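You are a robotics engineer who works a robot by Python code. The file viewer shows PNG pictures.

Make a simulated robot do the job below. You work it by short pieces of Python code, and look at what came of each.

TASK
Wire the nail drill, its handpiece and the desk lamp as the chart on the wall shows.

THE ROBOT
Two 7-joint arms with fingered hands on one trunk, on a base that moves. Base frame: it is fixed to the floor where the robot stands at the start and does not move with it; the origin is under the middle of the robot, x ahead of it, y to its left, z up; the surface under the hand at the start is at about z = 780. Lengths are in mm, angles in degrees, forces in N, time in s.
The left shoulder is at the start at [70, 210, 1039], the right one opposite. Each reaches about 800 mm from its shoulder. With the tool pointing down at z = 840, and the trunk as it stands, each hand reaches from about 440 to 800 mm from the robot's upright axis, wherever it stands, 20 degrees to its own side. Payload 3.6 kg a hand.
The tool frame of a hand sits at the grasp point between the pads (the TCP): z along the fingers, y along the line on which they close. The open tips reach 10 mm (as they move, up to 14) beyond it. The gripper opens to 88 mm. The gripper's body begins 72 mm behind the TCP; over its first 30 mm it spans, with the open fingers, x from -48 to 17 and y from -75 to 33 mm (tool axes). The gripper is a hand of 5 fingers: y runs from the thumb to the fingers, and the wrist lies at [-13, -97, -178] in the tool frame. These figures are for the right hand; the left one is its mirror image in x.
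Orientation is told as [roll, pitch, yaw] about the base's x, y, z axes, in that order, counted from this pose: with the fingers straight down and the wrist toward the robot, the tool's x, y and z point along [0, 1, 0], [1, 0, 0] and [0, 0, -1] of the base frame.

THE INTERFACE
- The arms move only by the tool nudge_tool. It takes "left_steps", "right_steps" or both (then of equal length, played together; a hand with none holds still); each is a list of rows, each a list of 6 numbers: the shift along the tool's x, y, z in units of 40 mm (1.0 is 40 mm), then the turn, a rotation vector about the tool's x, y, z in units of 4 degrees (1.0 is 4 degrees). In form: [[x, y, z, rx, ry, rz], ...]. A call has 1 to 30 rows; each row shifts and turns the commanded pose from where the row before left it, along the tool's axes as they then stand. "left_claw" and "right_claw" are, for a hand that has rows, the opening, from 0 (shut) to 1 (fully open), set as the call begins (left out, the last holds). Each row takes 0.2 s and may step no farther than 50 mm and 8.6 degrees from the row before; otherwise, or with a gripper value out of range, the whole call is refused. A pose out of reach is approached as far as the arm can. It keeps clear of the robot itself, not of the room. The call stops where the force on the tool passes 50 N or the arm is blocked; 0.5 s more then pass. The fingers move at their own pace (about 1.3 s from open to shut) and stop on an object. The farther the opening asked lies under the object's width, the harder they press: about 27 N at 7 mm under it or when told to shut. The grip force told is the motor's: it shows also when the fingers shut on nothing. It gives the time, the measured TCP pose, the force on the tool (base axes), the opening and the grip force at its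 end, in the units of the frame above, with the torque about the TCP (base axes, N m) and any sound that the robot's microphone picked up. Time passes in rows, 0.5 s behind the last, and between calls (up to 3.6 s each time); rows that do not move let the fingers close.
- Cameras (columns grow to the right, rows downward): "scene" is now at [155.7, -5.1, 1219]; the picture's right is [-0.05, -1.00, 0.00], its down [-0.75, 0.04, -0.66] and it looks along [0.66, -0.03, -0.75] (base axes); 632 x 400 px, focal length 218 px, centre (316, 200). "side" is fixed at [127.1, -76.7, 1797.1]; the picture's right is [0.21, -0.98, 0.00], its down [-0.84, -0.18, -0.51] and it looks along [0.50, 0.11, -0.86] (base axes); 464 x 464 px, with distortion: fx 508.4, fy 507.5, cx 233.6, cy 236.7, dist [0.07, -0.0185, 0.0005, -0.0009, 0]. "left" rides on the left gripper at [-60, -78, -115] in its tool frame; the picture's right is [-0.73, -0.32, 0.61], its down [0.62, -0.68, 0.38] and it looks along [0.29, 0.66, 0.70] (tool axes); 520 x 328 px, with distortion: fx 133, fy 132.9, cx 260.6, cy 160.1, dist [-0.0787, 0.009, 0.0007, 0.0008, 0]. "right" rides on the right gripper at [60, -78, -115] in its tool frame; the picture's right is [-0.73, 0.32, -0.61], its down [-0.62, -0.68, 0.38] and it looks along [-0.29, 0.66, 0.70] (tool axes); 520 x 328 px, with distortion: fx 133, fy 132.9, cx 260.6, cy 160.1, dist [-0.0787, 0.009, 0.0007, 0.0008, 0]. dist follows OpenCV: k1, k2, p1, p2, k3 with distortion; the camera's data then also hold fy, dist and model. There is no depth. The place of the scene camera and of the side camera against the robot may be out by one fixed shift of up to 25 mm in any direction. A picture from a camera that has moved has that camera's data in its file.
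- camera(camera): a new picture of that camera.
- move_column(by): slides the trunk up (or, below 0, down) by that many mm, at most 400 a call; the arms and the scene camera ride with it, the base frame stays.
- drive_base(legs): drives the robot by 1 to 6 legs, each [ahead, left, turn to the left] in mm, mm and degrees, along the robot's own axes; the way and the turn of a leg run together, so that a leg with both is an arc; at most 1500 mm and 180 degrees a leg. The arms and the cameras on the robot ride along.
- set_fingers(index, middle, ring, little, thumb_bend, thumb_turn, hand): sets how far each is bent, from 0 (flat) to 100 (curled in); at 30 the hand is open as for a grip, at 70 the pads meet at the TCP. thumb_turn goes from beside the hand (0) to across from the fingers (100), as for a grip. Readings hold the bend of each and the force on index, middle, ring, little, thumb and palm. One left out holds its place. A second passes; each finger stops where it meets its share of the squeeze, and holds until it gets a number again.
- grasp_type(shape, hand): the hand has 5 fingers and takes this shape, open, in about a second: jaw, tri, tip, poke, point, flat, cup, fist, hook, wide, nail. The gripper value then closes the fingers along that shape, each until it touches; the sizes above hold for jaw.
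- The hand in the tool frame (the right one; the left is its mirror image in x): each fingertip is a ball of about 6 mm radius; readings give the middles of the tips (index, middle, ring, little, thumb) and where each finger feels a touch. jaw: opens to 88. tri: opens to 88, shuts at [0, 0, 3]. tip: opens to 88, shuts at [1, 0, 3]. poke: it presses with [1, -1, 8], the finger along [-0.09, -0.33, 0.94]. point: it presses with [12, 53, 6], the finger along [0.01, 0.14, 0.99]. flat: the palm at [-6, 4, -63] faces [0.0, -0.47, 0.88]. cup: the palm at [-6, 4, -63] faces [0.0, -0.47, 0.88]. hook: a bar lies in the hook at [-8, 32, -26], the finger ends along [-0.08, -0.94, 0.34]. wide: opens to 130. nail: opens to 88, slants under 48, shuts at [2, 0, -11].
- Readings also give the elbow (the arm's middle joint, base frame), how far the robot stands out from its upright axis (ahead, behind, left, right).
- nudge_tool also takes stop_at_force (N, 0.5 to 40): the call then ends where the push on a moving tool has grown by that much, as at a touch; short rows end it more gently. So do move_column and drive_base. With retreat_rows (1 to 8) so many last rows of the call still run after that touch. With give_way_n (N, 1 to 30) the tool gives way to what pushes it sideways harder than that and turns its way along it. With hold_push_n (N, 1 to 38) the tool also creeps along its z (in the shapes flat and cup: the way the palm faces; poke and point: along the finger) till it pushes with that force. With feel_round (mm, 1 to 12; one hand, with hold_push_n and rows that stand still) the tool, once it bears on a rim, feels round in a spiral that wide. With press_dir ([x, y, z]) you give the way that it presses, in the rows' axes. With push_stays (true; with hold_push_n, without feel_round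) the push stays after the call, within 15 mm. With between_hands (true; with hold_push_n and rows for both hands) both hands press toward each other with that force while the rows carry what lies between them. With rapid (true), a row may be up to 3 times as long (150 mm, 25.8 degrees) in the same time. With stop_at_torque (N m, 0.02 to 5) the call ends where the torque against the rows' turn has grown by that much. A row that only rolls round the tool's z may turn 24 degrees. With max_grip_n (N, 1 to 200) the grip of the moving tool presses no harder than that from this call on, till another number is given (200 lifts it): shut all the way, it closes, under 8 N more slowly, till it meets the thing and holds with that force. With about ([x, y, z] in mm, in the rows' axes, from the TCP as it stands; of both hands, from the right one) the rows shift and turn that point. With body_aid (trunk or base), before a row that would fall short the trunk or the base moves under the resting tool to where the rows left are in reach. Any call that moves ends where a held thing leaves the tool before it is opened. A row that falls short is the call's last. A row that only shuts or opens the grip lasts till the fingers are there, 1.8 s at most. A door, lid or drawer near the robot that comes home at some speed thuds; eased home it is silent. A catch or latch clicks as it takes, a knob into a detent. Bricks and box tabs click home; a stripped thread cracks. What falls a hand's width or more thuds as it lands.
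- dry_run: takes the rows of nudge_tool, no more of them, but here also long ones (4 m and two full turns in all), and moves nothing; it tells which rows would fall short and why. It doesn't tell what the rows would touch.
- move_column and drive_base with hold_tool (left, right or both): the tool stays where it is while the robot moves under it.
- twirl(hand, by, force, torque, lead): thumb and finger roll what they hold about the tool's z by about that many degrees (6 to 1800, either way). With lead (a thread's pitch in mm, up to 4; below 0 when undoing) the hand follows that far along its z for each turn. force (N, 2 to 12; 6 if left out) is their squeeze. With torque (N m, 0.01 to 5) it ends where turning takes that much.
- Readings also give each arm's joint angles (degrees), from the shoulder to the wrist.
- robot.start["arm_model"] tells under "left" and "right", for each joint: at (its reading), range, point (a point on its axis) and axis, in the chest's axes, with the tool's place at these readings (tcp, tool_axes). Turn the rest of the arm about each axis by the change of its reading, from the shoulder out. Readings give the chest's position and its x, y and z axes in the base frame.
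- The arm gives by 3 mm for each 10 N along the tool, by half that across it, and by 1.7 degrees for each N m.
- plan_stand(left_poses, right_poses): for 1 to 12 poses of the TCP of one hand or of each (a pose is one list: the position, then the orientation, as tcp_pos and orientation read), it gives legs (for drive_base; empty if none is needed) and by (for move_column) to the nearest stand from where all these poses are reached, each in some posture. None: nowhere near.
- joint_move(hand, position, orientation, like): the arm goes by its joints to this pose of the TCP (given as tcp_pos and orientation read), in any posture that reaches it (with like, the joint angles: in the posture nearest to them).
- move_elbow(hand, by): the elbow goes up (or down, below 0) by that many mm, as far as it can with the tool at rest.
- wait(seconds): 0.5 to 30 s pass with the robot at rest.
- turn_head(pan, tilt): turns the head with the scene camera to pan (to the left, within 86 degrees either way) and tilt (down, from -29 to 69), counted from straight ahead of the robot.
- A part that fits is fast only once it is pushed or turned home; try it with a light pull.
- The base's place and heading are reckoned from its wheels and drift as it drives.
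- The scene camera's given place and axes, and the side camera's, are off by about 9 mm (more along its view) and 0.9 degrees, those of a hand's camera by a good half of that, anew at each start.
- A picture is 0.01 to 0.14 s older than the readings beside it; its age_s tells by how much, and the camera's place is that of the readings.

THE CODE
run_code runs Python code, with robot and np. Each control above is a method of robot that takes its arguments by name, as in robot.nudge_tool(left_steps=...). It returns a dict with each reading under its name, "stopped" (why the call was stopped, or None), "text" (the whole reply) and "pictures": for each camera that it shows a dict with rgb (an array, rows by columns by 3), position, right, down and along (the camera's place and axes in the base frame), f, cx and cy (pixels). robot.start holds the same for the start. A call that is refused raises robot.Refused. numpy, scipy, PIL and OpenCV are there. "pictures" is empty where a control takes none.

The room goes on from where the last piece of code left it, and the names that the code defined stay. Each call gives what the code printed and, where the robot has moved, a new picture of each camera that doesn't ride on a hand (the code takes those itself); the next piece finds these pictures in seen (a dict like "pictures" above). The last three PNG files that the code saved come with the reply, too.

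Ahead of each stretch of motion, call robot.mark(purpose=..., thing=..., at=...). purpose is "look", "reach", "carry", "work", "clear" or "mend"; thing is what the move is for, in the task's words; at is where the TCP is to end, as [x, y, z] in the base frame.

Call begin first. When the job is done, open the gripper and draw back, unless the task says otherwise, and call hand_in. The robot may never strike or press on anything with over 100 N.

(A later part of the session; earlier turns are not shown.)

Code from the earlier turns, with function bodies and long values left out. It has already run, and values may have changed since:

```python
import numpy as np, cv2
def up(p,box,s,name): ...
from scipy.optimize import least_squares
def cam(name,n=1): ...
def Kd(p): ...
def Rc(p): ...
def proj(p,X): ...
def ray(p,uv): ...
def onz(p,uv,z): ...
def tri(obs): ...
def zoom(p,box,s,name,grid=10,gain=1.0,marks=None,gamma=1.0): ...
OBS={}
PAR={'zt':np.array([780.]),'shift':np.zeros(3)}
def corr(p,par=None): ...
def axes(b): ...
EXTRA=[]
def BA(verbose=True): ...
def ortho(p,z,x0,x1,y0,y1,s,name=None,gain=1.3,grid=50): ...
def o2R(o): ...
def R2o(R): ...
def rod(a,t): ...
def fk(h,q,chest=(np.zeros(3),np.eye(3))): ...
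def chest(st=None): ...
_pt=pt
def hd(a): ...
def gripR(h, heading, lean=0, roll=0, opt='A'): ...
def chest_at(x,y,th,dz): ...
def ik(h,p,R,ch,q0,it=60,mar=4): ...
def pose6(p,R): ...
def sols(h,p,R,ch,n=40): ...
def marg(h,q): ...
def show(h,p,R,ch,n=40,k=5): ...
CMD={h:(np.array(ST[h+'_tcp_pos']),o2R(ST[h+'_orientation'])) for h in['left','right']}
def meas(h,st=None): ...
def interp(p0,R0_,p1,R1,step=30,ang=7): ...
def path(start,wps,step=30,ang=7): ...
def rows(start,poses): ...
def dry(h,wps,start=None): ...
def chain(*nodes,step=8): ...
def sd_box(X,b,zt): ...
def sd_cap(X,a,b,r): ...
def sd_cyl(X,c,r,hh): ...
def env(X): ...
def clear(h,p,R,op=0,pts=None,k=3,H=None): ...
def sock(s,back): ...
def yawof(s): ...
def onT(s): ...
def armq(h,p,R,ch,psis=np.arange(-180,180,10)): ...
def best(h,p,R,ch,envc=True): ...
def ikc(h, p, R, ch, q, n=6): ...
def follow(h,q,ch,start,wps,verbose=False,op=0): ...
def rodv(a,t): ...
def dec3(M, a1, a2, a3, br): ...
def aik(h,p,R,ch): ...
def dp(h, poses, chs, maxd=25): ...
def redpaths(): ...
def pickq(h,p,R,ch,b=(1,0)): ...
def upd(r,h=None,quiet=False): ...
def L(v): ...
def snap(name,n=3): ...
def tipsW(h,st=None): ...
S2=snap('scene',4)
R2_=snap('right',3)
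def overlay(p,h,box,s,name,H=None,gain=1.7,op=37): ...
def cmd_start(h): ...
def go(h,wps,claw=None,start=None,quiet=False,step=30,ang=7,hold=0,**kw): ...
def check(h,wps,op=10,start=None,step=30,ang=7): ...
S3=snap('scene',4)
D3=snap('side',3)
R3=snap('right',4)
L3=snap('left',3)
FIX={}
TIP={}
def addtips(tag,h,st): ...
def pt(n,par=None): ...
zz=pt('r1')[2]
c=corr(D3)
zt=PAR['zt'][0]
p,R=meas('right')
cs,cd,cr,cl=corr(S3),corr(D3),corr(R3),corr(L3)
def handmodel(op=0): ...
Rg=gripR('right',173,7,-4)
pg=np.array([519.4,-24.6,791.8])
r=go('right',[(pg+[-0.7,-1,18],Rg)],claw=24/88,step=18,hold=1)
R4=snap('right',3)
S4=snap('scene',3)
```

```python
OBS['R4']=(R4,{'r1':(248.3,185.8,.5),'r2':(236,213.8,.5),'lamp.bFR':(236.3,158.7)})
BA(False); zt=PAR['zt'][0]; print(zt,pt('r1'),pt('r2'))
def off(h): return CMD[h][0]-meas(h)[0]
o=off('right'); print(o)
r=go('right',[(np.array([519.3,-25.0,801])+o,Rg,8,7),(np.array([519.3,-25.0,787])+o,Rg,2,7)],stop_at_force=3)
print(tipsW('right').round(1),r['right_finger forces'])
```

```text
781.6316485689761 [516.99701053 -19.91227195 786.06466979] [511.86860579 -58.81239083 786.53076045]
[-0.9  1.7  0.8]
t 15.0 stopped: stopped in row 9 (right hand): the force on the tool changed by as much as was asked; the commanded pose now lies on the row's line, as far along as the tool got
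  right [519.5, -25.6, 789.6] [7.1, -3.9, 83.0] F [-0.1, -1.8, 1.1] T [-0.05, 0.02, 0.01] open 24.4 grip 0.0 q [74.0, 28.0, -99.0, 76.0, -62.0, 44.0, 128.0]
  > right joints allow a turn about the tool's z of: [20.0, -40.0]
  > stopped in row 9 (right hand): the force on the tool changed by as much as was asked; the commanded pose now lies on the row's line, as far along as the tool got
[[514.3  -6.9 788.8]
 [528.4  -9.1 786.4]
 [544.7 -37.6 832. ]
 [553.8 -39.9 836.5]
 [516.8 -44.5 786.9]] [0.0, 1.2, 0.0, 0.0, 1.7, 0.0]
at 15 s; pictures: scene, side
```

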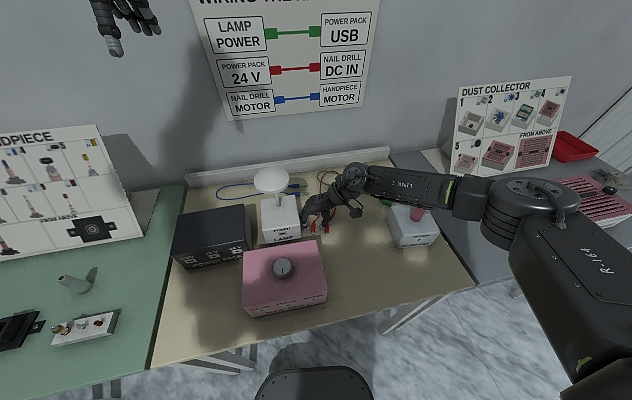

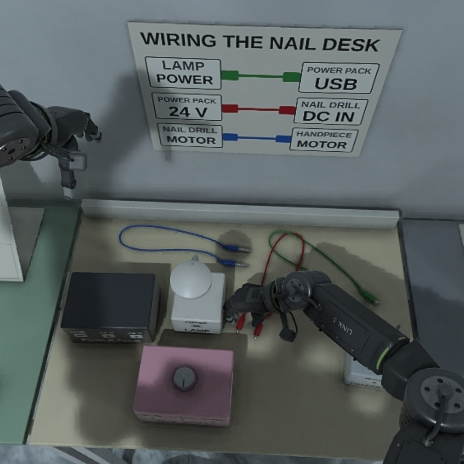

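```python
EXTRA.append(lambda par:(par['zt'][0]-780.3)/0.5)
r=upd(robot.nudge_tool(right_steps=[[0,0,-0.005,0,0,0]]+[[0]*6]*4,right_claw=0.0),'right')
print(r['right_fingertips'],r['right_finger forces']); print([l for l in r['text'].split('\n') if l.startswith('right_') ][-6:])
R5=snap('right',3); S5=snap('scene',3)
overlay(R5,'right',(210,140,310,230),13,'a.png',gain=1.4)
overlay(S5,'right',(285,190,345,245),20,'b.png',gain=1.4)
```

```text
t 16.9 stopped: None
  right [517.7, -23.5, 792.0] [7.1, -3.9, 83.0] F [-0.7, -0.3, 1.0] T [-0.01, 0.01, 0.04] open 6.4 grip 27.0 q [74.0, 28.0, -99.0, 76.0, -62.0, 44.0, 128.0]
  > right joints allow a turn about the tool's z of: [20.0, -40.0]
[[7.4, 10.0, 3.6], [-9.7, 8.7, 2.2], [-20.5, -6.9, -53.7], [-29.3, -5.5, -58.4], [3.3, -9.0, 2.0]] [14.3, 9.8, 0.0, 0.0, 23.5, 0.1]
['right_bend: [66.0, 69.0, 100.0, 100.0, 67.0, 100.0]', 'right_finger forces: [14.3, 9.8, 0.0, 0.0, 23.5, 0.1]', 'right_fingertips: [[7.4, 10.0, 3.6], [-9.7, 8.7, 2.2], [-20.5, -6.9, -53.7], [-29.3, -5.5, -58.4], [3.3, -9.0, 2.0]]', 'right_touch: [[7.9, 7.2, 4.1], [-8.7, 4.6, 2.7], -, -, [0.5, -5.0, 3.0]]', 'right_joint angles: [74.3, 28.2, -98.9, 76.4, -61.9, 44.2, 128.4]', 'right_elbow: [342.2, -329.2, 1059.3]']
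at 17 s; pictures: scene, side, a.png, b.png
```

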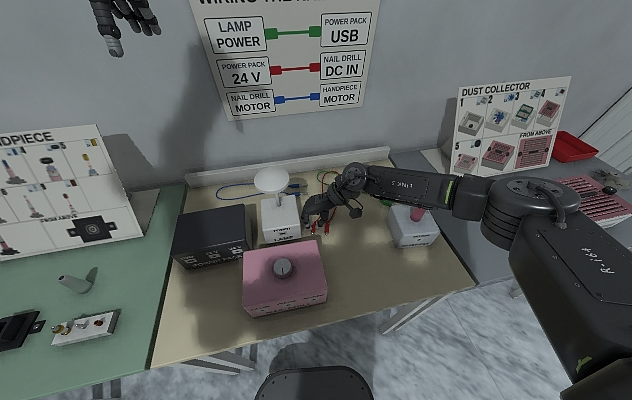

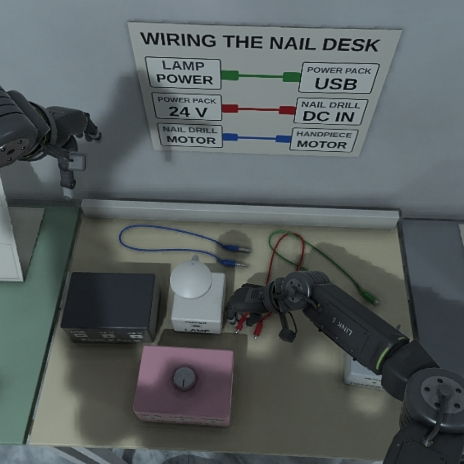

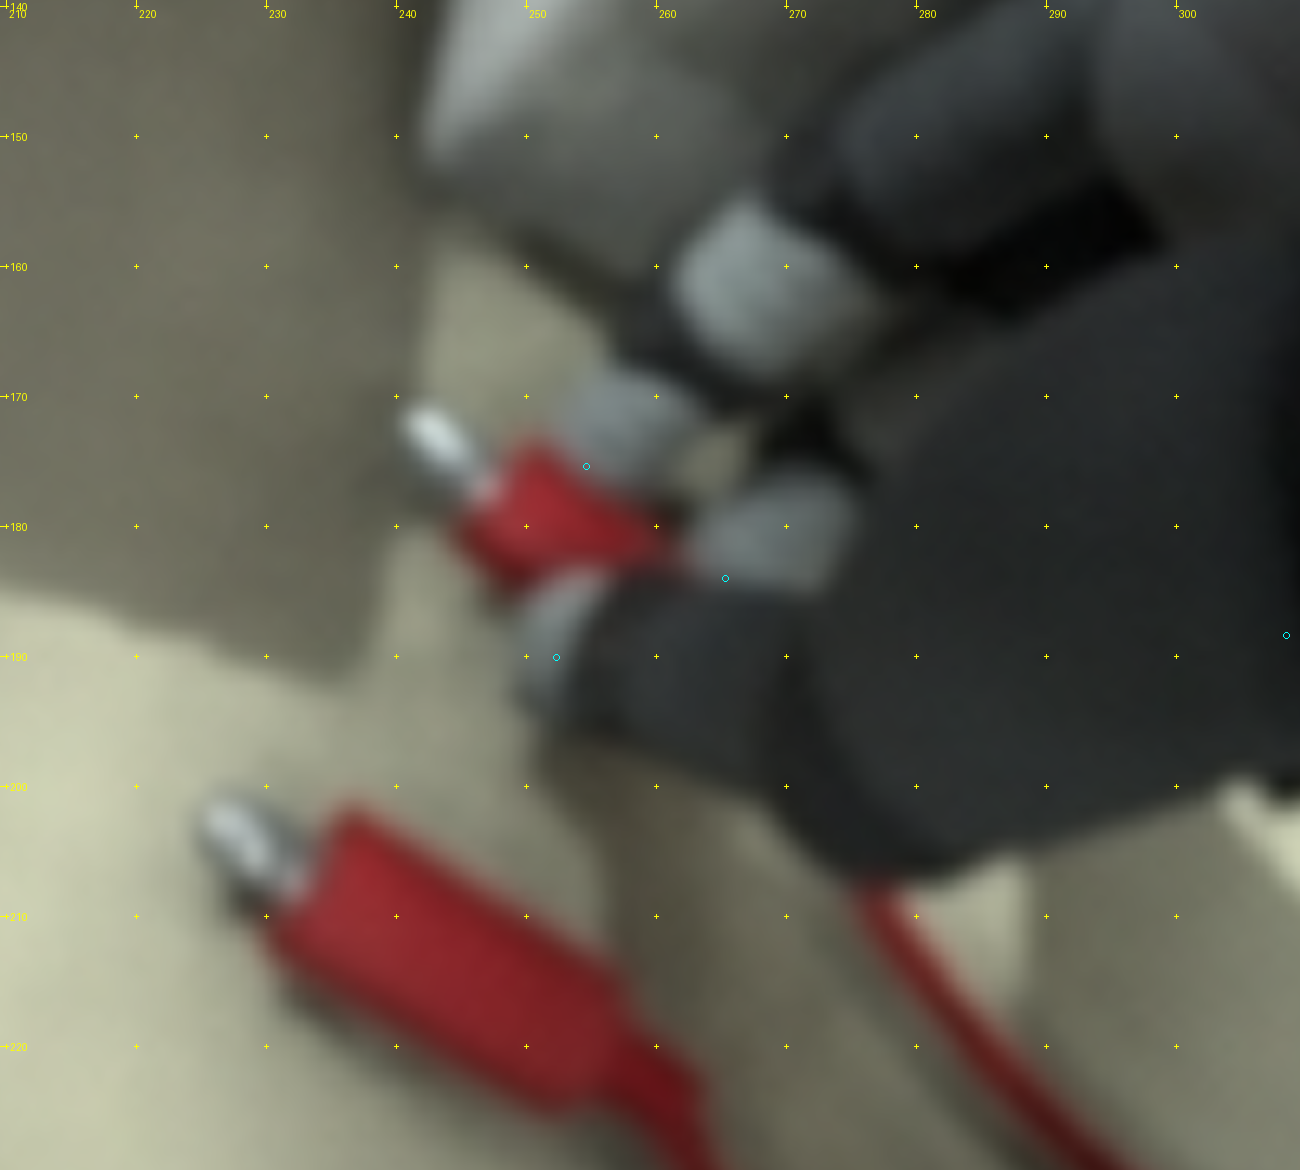

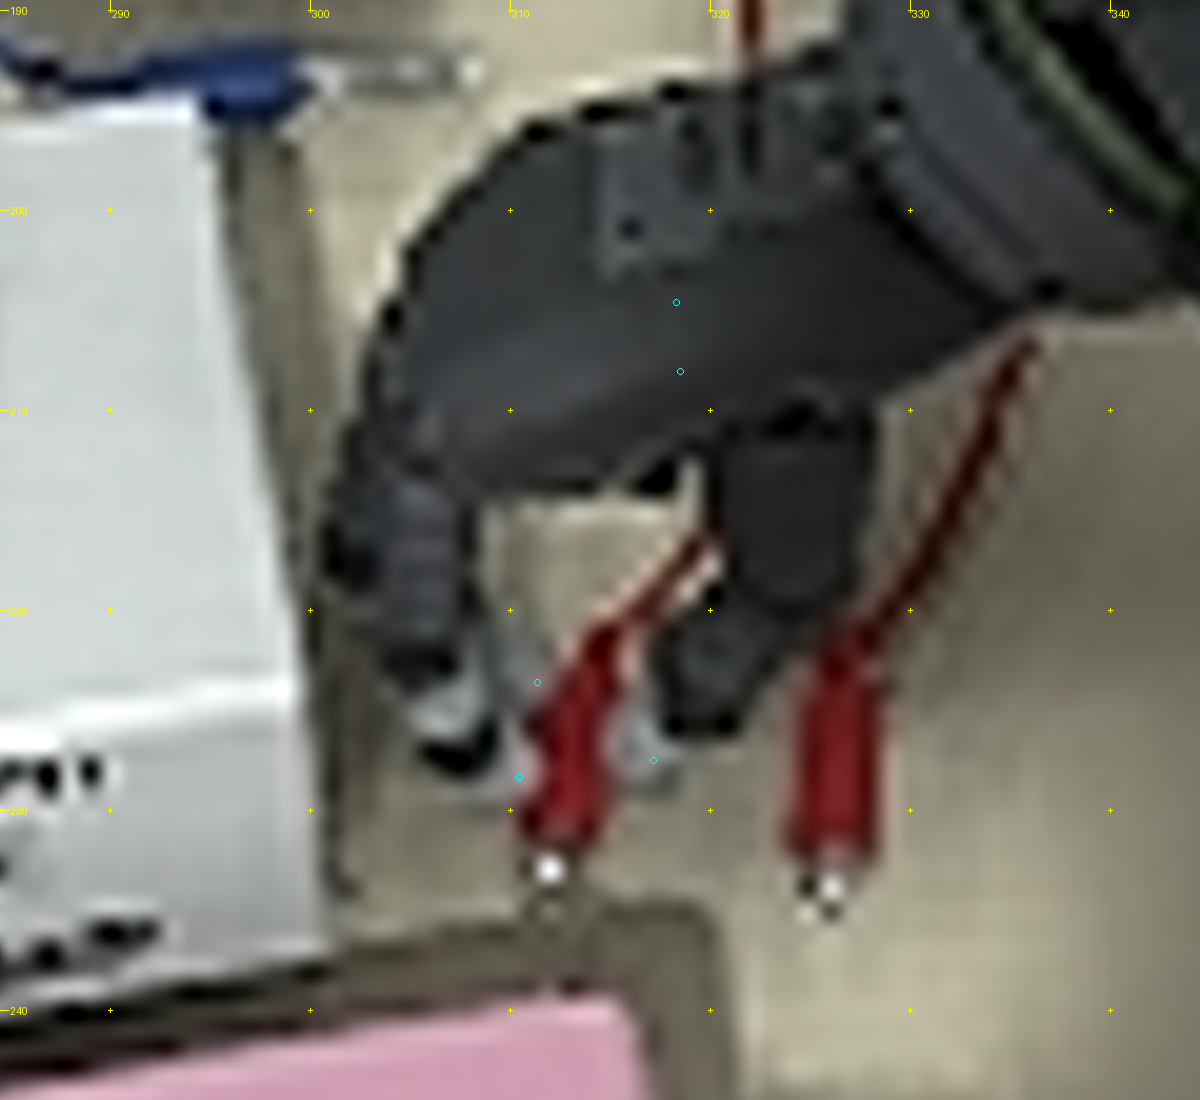

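```python
CMD['right']=meas('right'); p,R=CMD['right']
robot.mark(purpose='carry',thing='red cable plug',at=[282,96,817])
wp=[(p+[0,-3,24],R,8,7),(p+[-3,-25,65],gripR('right',178,7,0),25,7),([490,-150,890],gripR('right',230,7,30),30,6)]
check('right',wp,op=0)
r=go('right',wp); print(r['right_fingertips'],r['right_finger forces'])
R6=snap('right',4); S6=snap('scene',4); D6=snap('side',4)
overlay(R6,'right',(225,150,295,215),18,'a.png',gain=1.4)
u=proj(corr(S6),meas('right')[0])[0].astype(int); overlay(S6,'right',(u[0]-35,u[1]-30,u[0]+35,u[1]+30),18,'b.png',gain=1.4)
u=proj(corr(D6),meas('right')[0])[0].astype(int); overlay(D6,'right',(u[0]-35,u[1]-30,u[0]+35,u[1]+30),18,'c.png',gain=1.6)
```

```text
16 rows; clearance ((3, 'lamp', 'middle'), [518.0, -24.0, 798.0])
every row is in reach
right fingertips at the last pose, as now bent (base frame): [[480.0, -151.0, 882.0], [492.0, -139.0, 882.0], [492.0, -117.0, 935.0], [497.0, -108.0, 938.0], [495.0, -157.0, 892.0]]
t 18.2 stopped: stopped in row 5 (right hand): the held thing left the tool; the commanded pose is now the measured one
  right [519.3, -24.9, 807.2] [7.1, -3.9, 83.0] F [0.6, 0.1, 0.1] T [0.0, 0.02, 0.03] open 0.0 grip 21.2 q [76.0, 29.0, -99.0, 78.0, -62.0, 45.0, 130.0]
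  > right joints allow a turn about the tool's z of: [20.0, -40.0]
  > stopped in row 5 (right hand): the held thing left the tool; the commanded pose is now the measured one
[[7.2, 4.0, 2.9], [-6.6, 3.4, 3.5], [-20.9, -5.6, -45.9], [-31.3, -7.5, -52.4], [-0.1, 0.0, 1.6]] [0.0, 0.1, 0.0, 0.1, 0.1, 0.0]
at 18 s; pictures: scene, side, a.png, b.png, c.png
```

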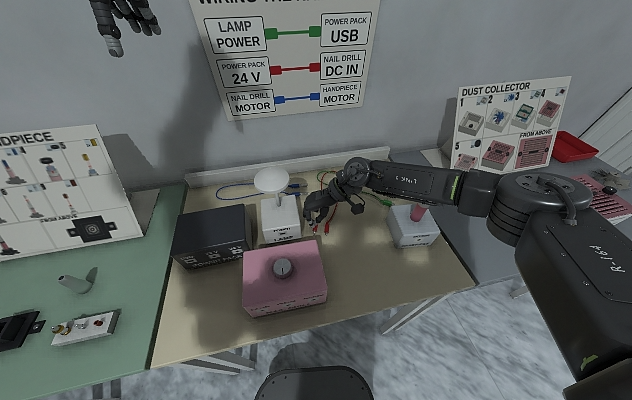

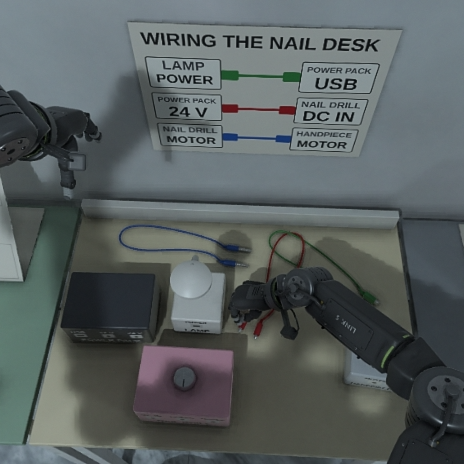

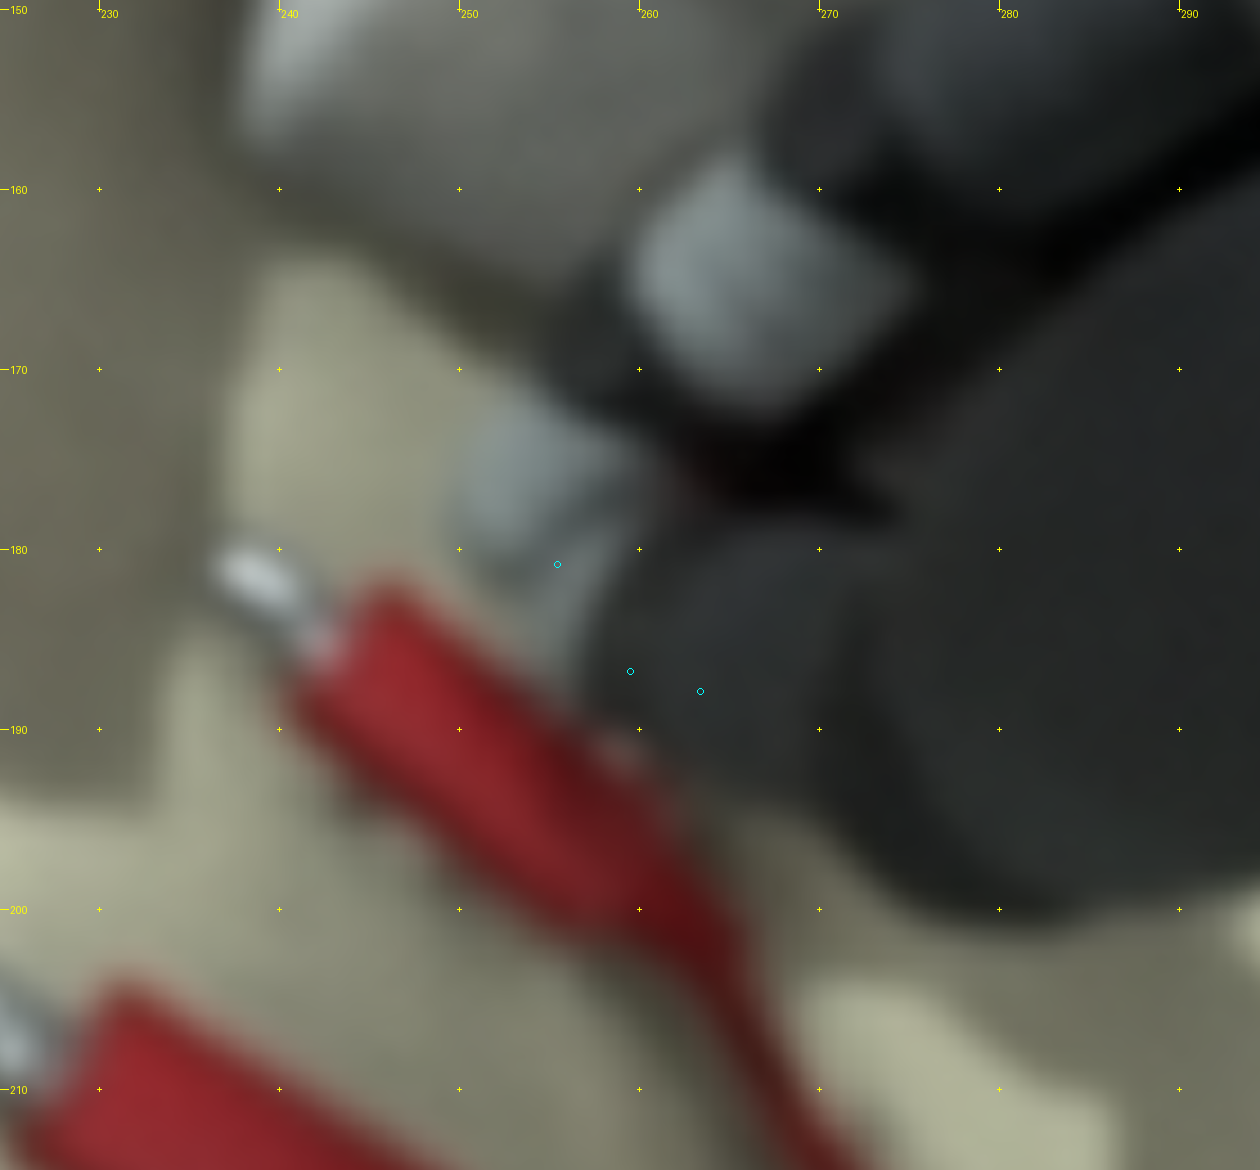

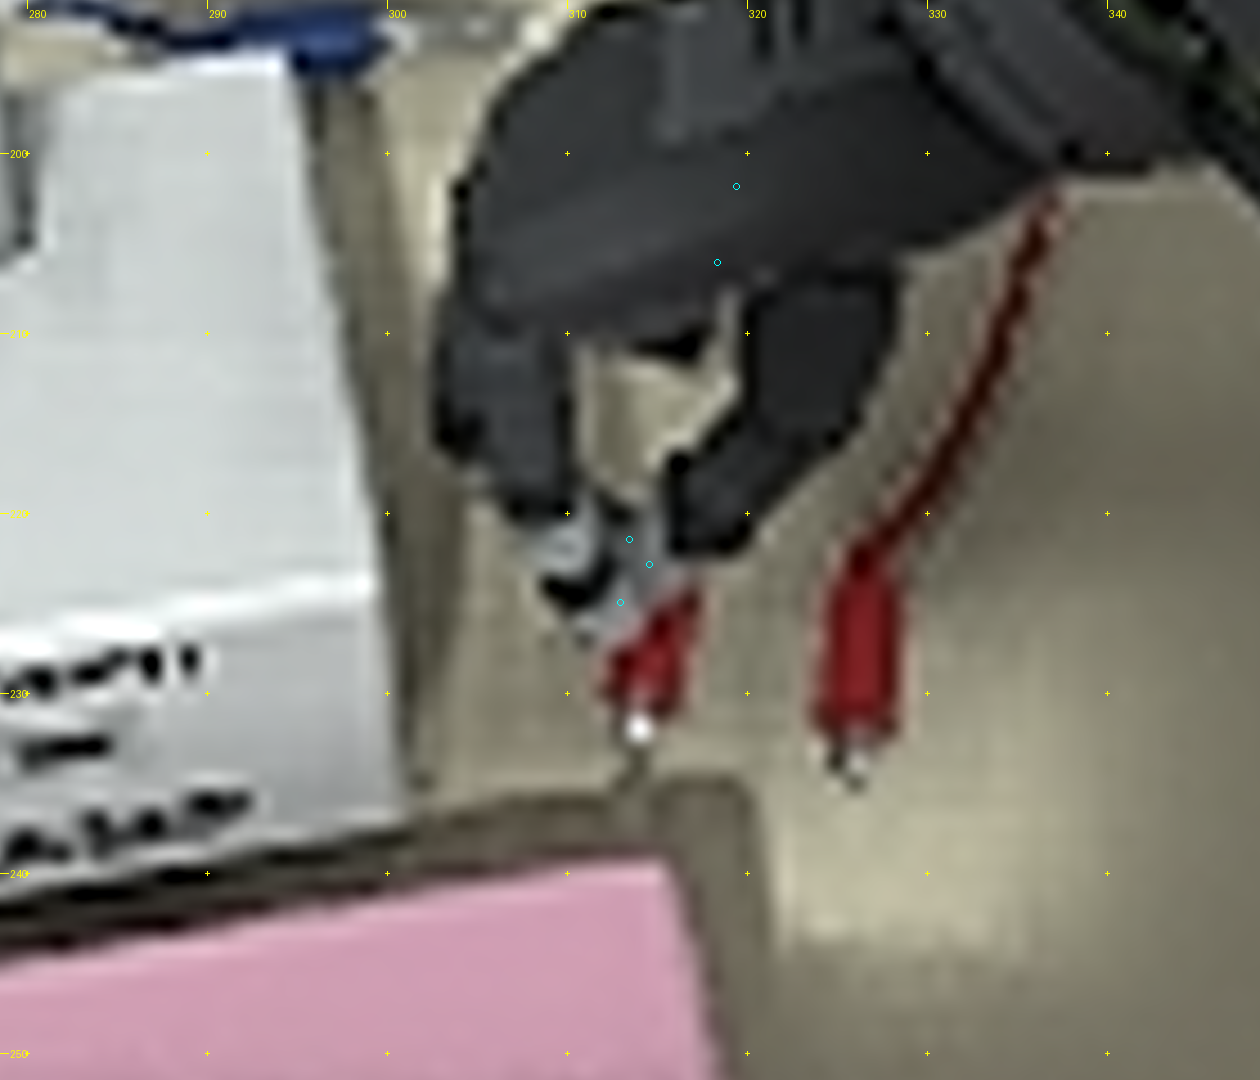

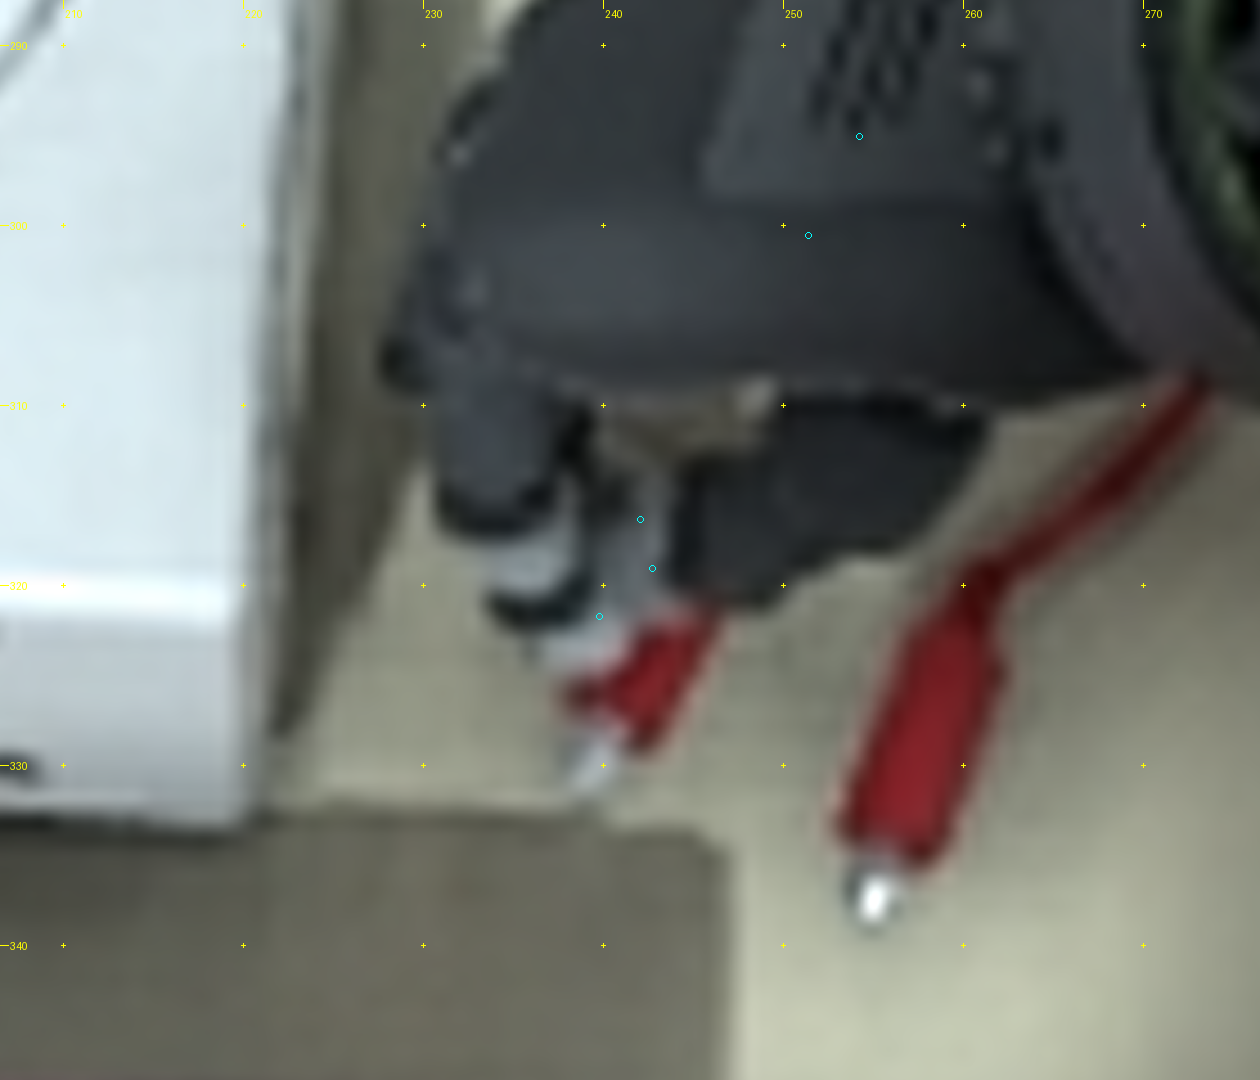

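```python
robot.mark(purpose='mend',thing='red cable plug',at=[519,-27,786])
Rn=gripR('right',168,4,0)
r=go('right',[([519,-45,828],Rn)],step=15)
r=upd(robot.grasp_type(shape='nail',hand='right'),'right'); print(r['right_fingertips'])
r=go('right',[([519,-36,822],Rn)],claw=22/88,step=3,hold=3); print(r['right_fingertips'],r['right_bend'])
R7=snap('right',4); S7=snap('scene',4); D7=snap('side',4)
overlay(R7,'right',(210,130,320,230),12,'a.png',gain=1.5)
u=proj(corr(S7),meas('right')[0])[0].astype(int); overlay(S7,'right',(u[0]-35,u[1]-35,u[0]+35,u[1]+25),18,'b.png',gain=1.6)
u=proj(corr(D7),meas('right')[0])[0].astype(int); overlay(D7,'right',(u[0]-35,u[1]-35,u[0]+35,u[1]+25),18,'c.png',gain=1.8)
```

```text
t 19.3 stopped: None
  right [518.7, -46.1, 828.5] [4.2, -0.2, 78.1] F [-0.2, 0.2, 0.4] T [0.01, 0.01, 0.01] open 0.0 grip 26.7 q [83.0, 34.0, -104.0, 87.0, -69.0, 41.0, 143.0]
  > right joints allow a turn about the tool's z of: [10.0, -50.0]
t 20.2 stopped: None
  right [518.5, -46.0, 828.5] [4.2, -0.2, 78.2] F [0.3, 0.5, -0.6] T [0.02, -0.03, 0.0] open 78.5 grip 0.0 q [83.0, 34.0, -104.0, 87.0, -69.0, 41.0, 143.0]
[[1.9, 45.0, 2.4], [-8.4, -4.3, -39.3], [-21.4, -6.7, -49.3], [-31.5, -6.2, -55.3], [-1.6, -45.0, 2.2]]
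t 22.6 stopped: None
  right [517.0, -35.9, 820.9] [4.2, -0.1, 78.2] F [0.3, 1.0, -0.7] T [-0.02, -0.01, 0.01] open 22.7 grip 0.0 q [82.0, 32.0, -104.0, 86.0, -70.0, 40.0, 144.0]
  > right joints allow a turn about the tool's z of: [10.0, -60.0]
[[1.4, 16.4, -11.2], [-7.3, -1.7, -40.1], [-20.6, -6.8, -45.1], [-30.0, -6.7, -53.0], [1.7, -17.5, -11.8]] [71.0, 93.0, 95.0, 96.0, 50.0, 100.0]
at 23 s; pictures: scene, side, a.png, b.png, c.png
```

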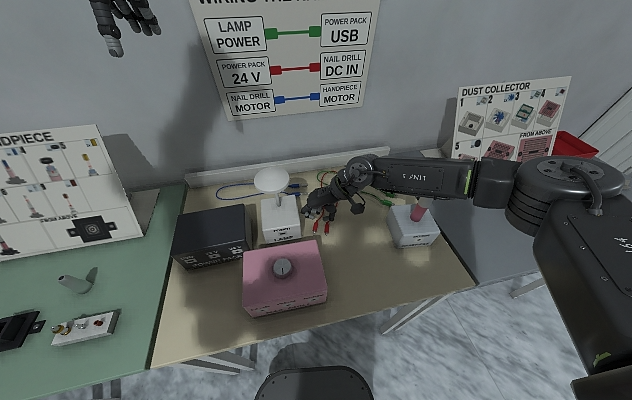

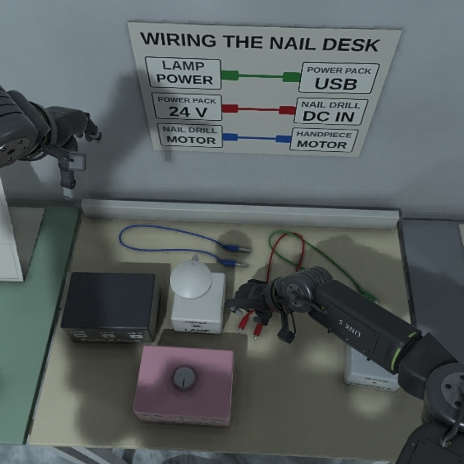

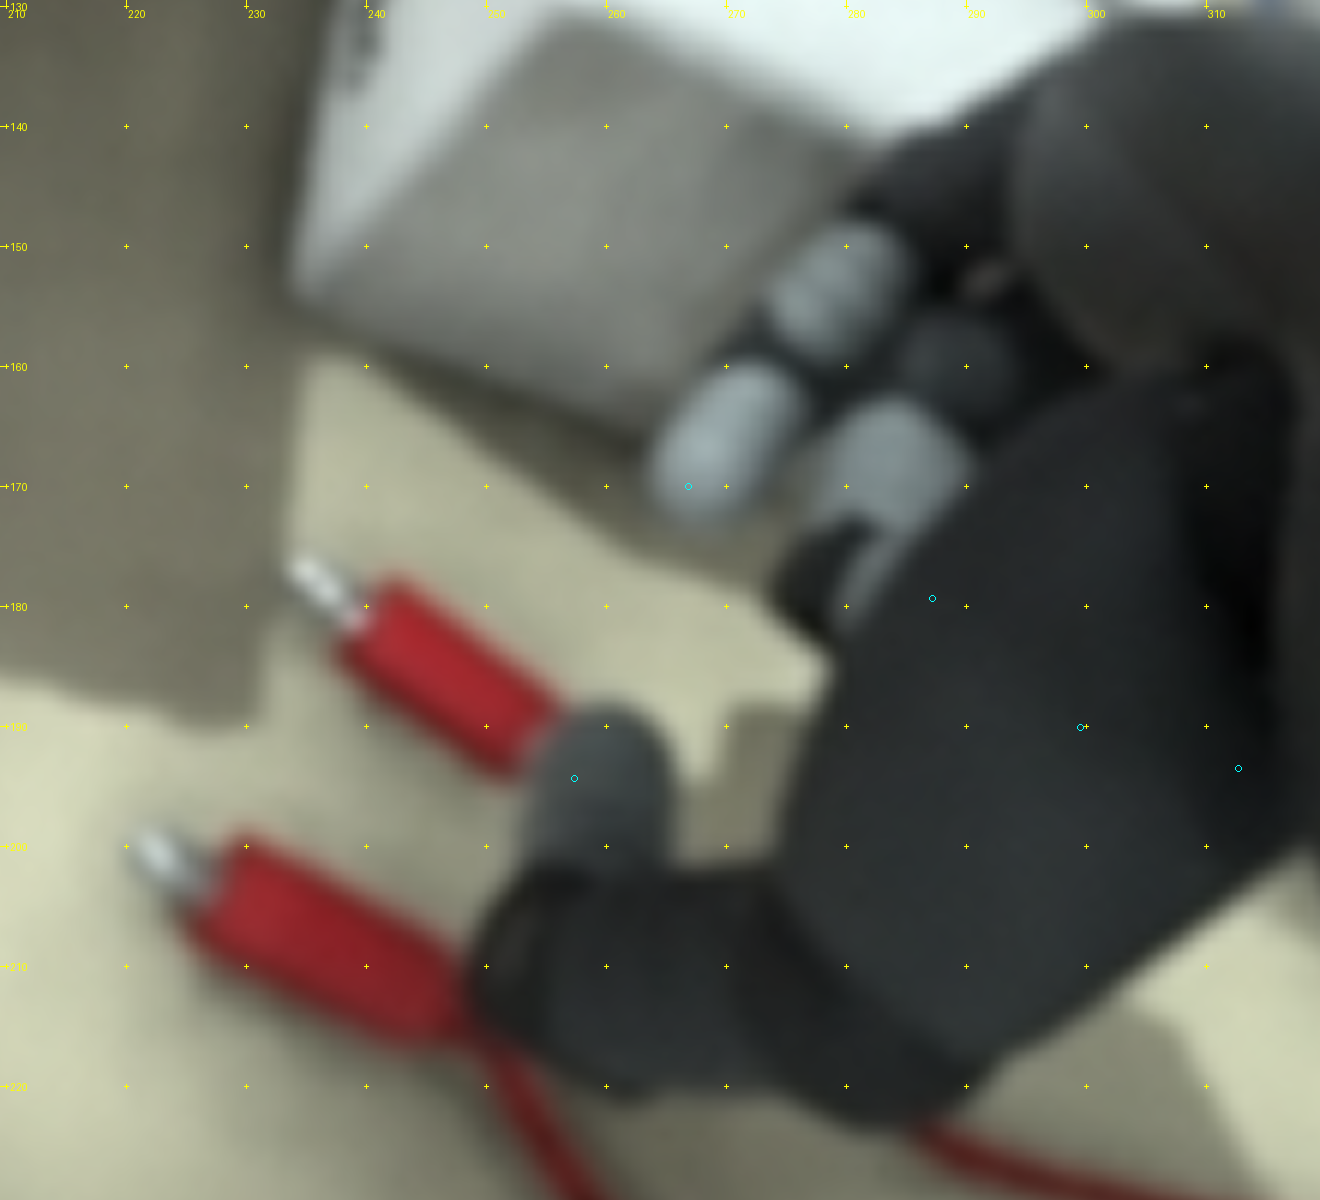

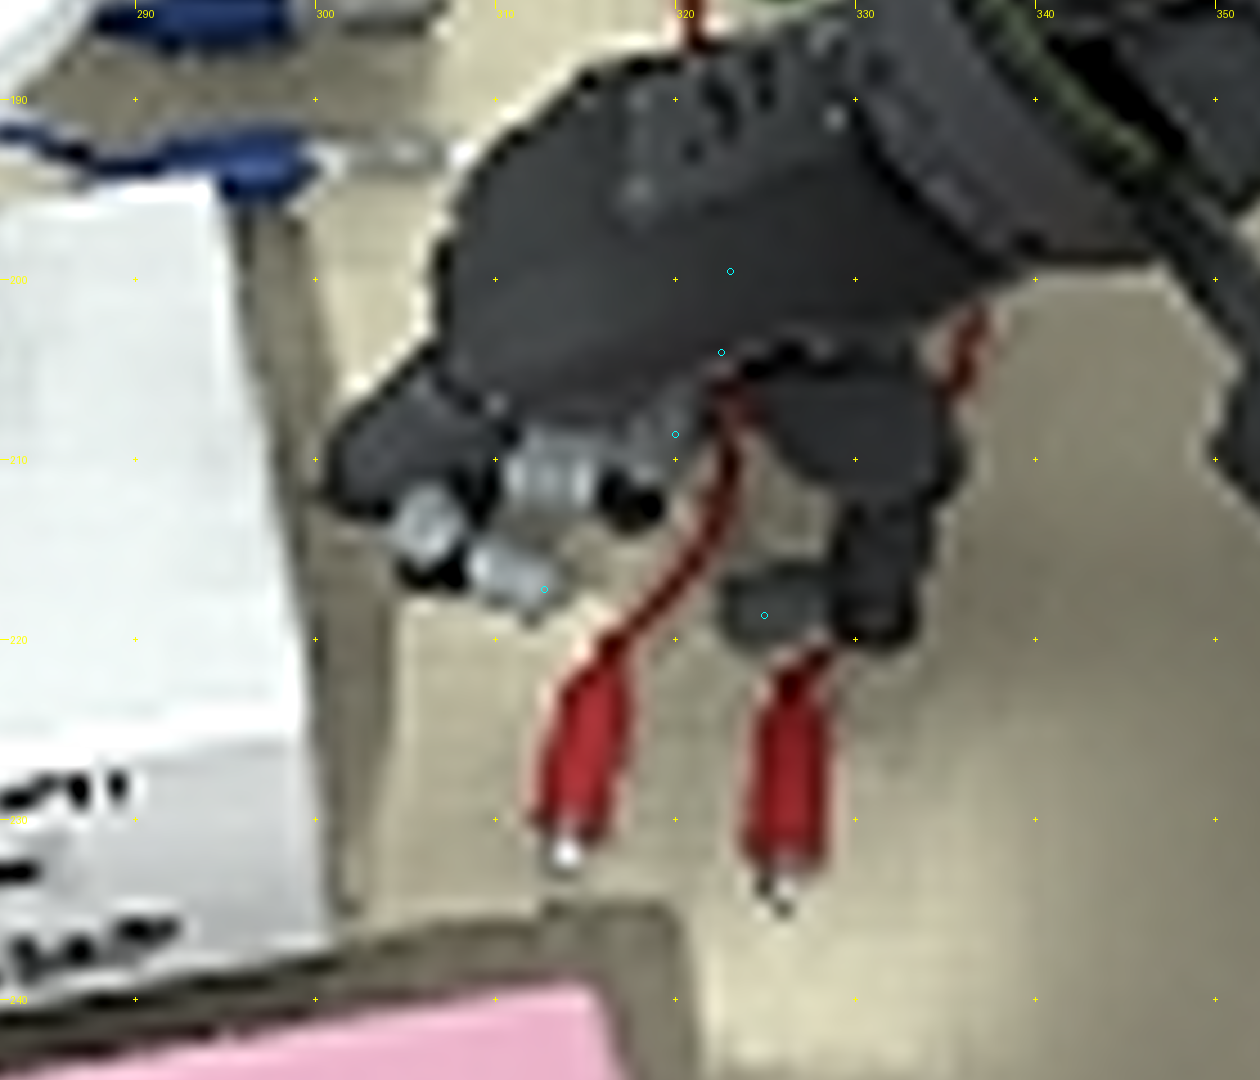

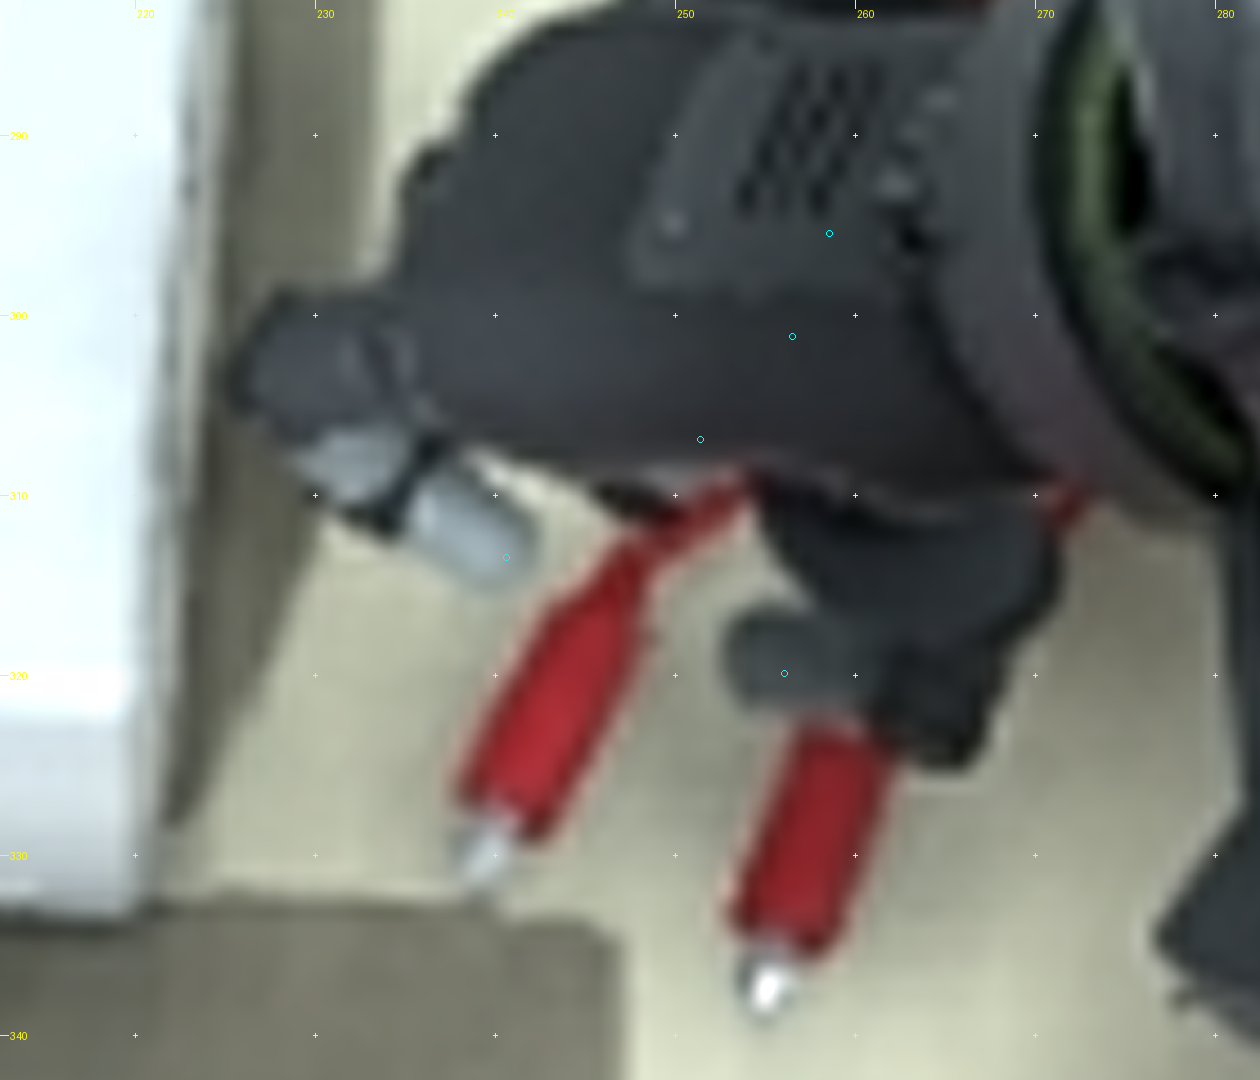

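```python
BA(False); zt=PAR['zt'][0]; print(zt,PAR['cam_right'].round(1))
p,R=meas('right'); cs,cd,cr=corr(S7),corr(D7),corr(R7)
for n,o in{'idxtip':[(cs,(311.8,217)),(cd,(240,313)),(cr,(267.3,169.5))],'idxDIP':[(cs,(307.3,215.3)),(cd,(233.3,310)),(cr,(274.5,159.5))],'idxPIP':[(cs,(303.5,210.5)),(cd,(228.5,303)),(cr,(285,147.5))],
  'thtip':[(cs,(324.7,218.3)),(cd,(255.6,319.2)),(cr,(259.7,194))],'thumbIP':[(cs,(331,217.7)),(cd,(264,322)),(cr,(256,211.5))],'thumbMCP':[(cs,(332.5,209)),(cd,(267.5,315)),(cr,(283,213))],
  'midDIP':[(cs,(317.5,212)),(cd,(248,310)),(cr,(279,178))]}.items():
    X,e=tri(o); print(n,(R.T@(X-p)).round(1),np.abs(e).max().round(1))
for n,o in{'r1 front':[(cs,(314.1,230.6)),(cd,(240.2,328.2)),(cr,(239.7,180.8))],'r1 rear':[(cs,(315.7,223.3)),(cd,(245.7,317.5)),(cr,(254,191.5))],'r1 tip':[(cs,(313.8,233)),(cd,(238.6,331.5)),(cr,(233.7,176.3))],
  'r2 front':[(cs,(326,232.3)),(cd,(255.8,334.8)),(cr,(227,203))],'r2 rear':[(cs,(326.3,224.3)),(cd,(259.7,323.3)),(cr,(245.5,213))]}.items():
    X,e=tri(o); print(n,X.round(1),np.abs(e).max().round(1),[onz(c,u,zt+5.5)[:2].round(1).tolist() for c,u in o])
```

```text
780.5024589794144 [ 0.6 -0.1 -3.9 -0.2  0.1  0.2]
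idxtip [ 0.3 18.6 -9.3] 0.3
idxDIP [  1.1  31.9 -16.6] 0.9
idxPIP [  0.9  43.6 -32.3] 0.6
thtip [  0.1 -16.2 -12. ] 0.4
thumbIP [ -2.2 -34.1 -13.2] 0.9
thumbMCP [ -4.4 -38.1 -46.9] 1.5
midDIP [ -5.9   3.8 -27.2] 0.8
r1 front [507.5 -22.2 783.7] 0.4 [[505.1, -22.6], [505.8, -22.3], [507.2, -23.2]]
r1 rear [532.7 -28.7 783.8] 0.3 [[530.1, -28.6], [531.4, -28.9], [532.0, -29.7]]
r1 tip [497.2 -20.8 786.5] 0.3 [[497.2, -21.3], [498.1, -20.5], [497.2, -20.6]]
r2 front [499.8 -56.5 783. ] 0.1 [[497.6, -56.3], [498.5, -56.8], [499.0, -57.4]]
r2 rear [527.7 -60.3 781.5] 0.5 [[524.9, -59.5], [524.9, -60.1], [526.0, -61.5]]
at 23 s; pictures: none, as the robot has not moved
```

```python
for nm,pp,ob in[('R4',R4,{'r2':(236,213.8),'lamp.bFR':(236.3,158.7)}),('R5',R5,{'r2':(244,213.7),'lamp.bFR':(242.3,153.3)})]:
    c=corr(pp); print(nm,pp['position'],pp['st']['right_tcp_pos'],{n:(proj(c,pt(n))[0]-u).round(1) for n,u in ob.items()})
    def f(d):
        q=dict(c); q['position']=c['position']+d
        return np.r_[np.concatenate([proj(q,pt(n))[0]-u for n,u in ob.items()])/.5,d/2]
    print(' shift',least_squares(f,np.zeros(3)).x.round(1))
    print(' fk',fk('right',pp['st']['right_joint angles'],chest(pp['st']))[0].round(1))
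a=zoom(R4,(215,195,260,232),24,None,grid=5,gain=1.6); b=zoom(R5,(220,195,270,232),24,None,grid=5,gain=1.6)
a.save('a.png'); b.save('b.png')
```

```text
R4 [ 464.1 -107.   925.5] [519.6, -27.3, 809.0] {'r2': array([ 0.7, -0.4]), 'lamp.bFR': array([-0.1, -0.5])}
 shift [0.1 0.4 0.7]
 fk [518.6 -25.9 810.6]
R5 [ 463.2 -103.1  907.9] [517.7, -23.5, 792.0] {'r2': array([-0.5,  0.1]), 'lamp.bFR': array([-1. ,  0.7])}
 shift [-0.2 -0.1 -1.3]
 fk [516.8 -22.7 793.3]
at 23 s; pictures: a.png, b.png
```

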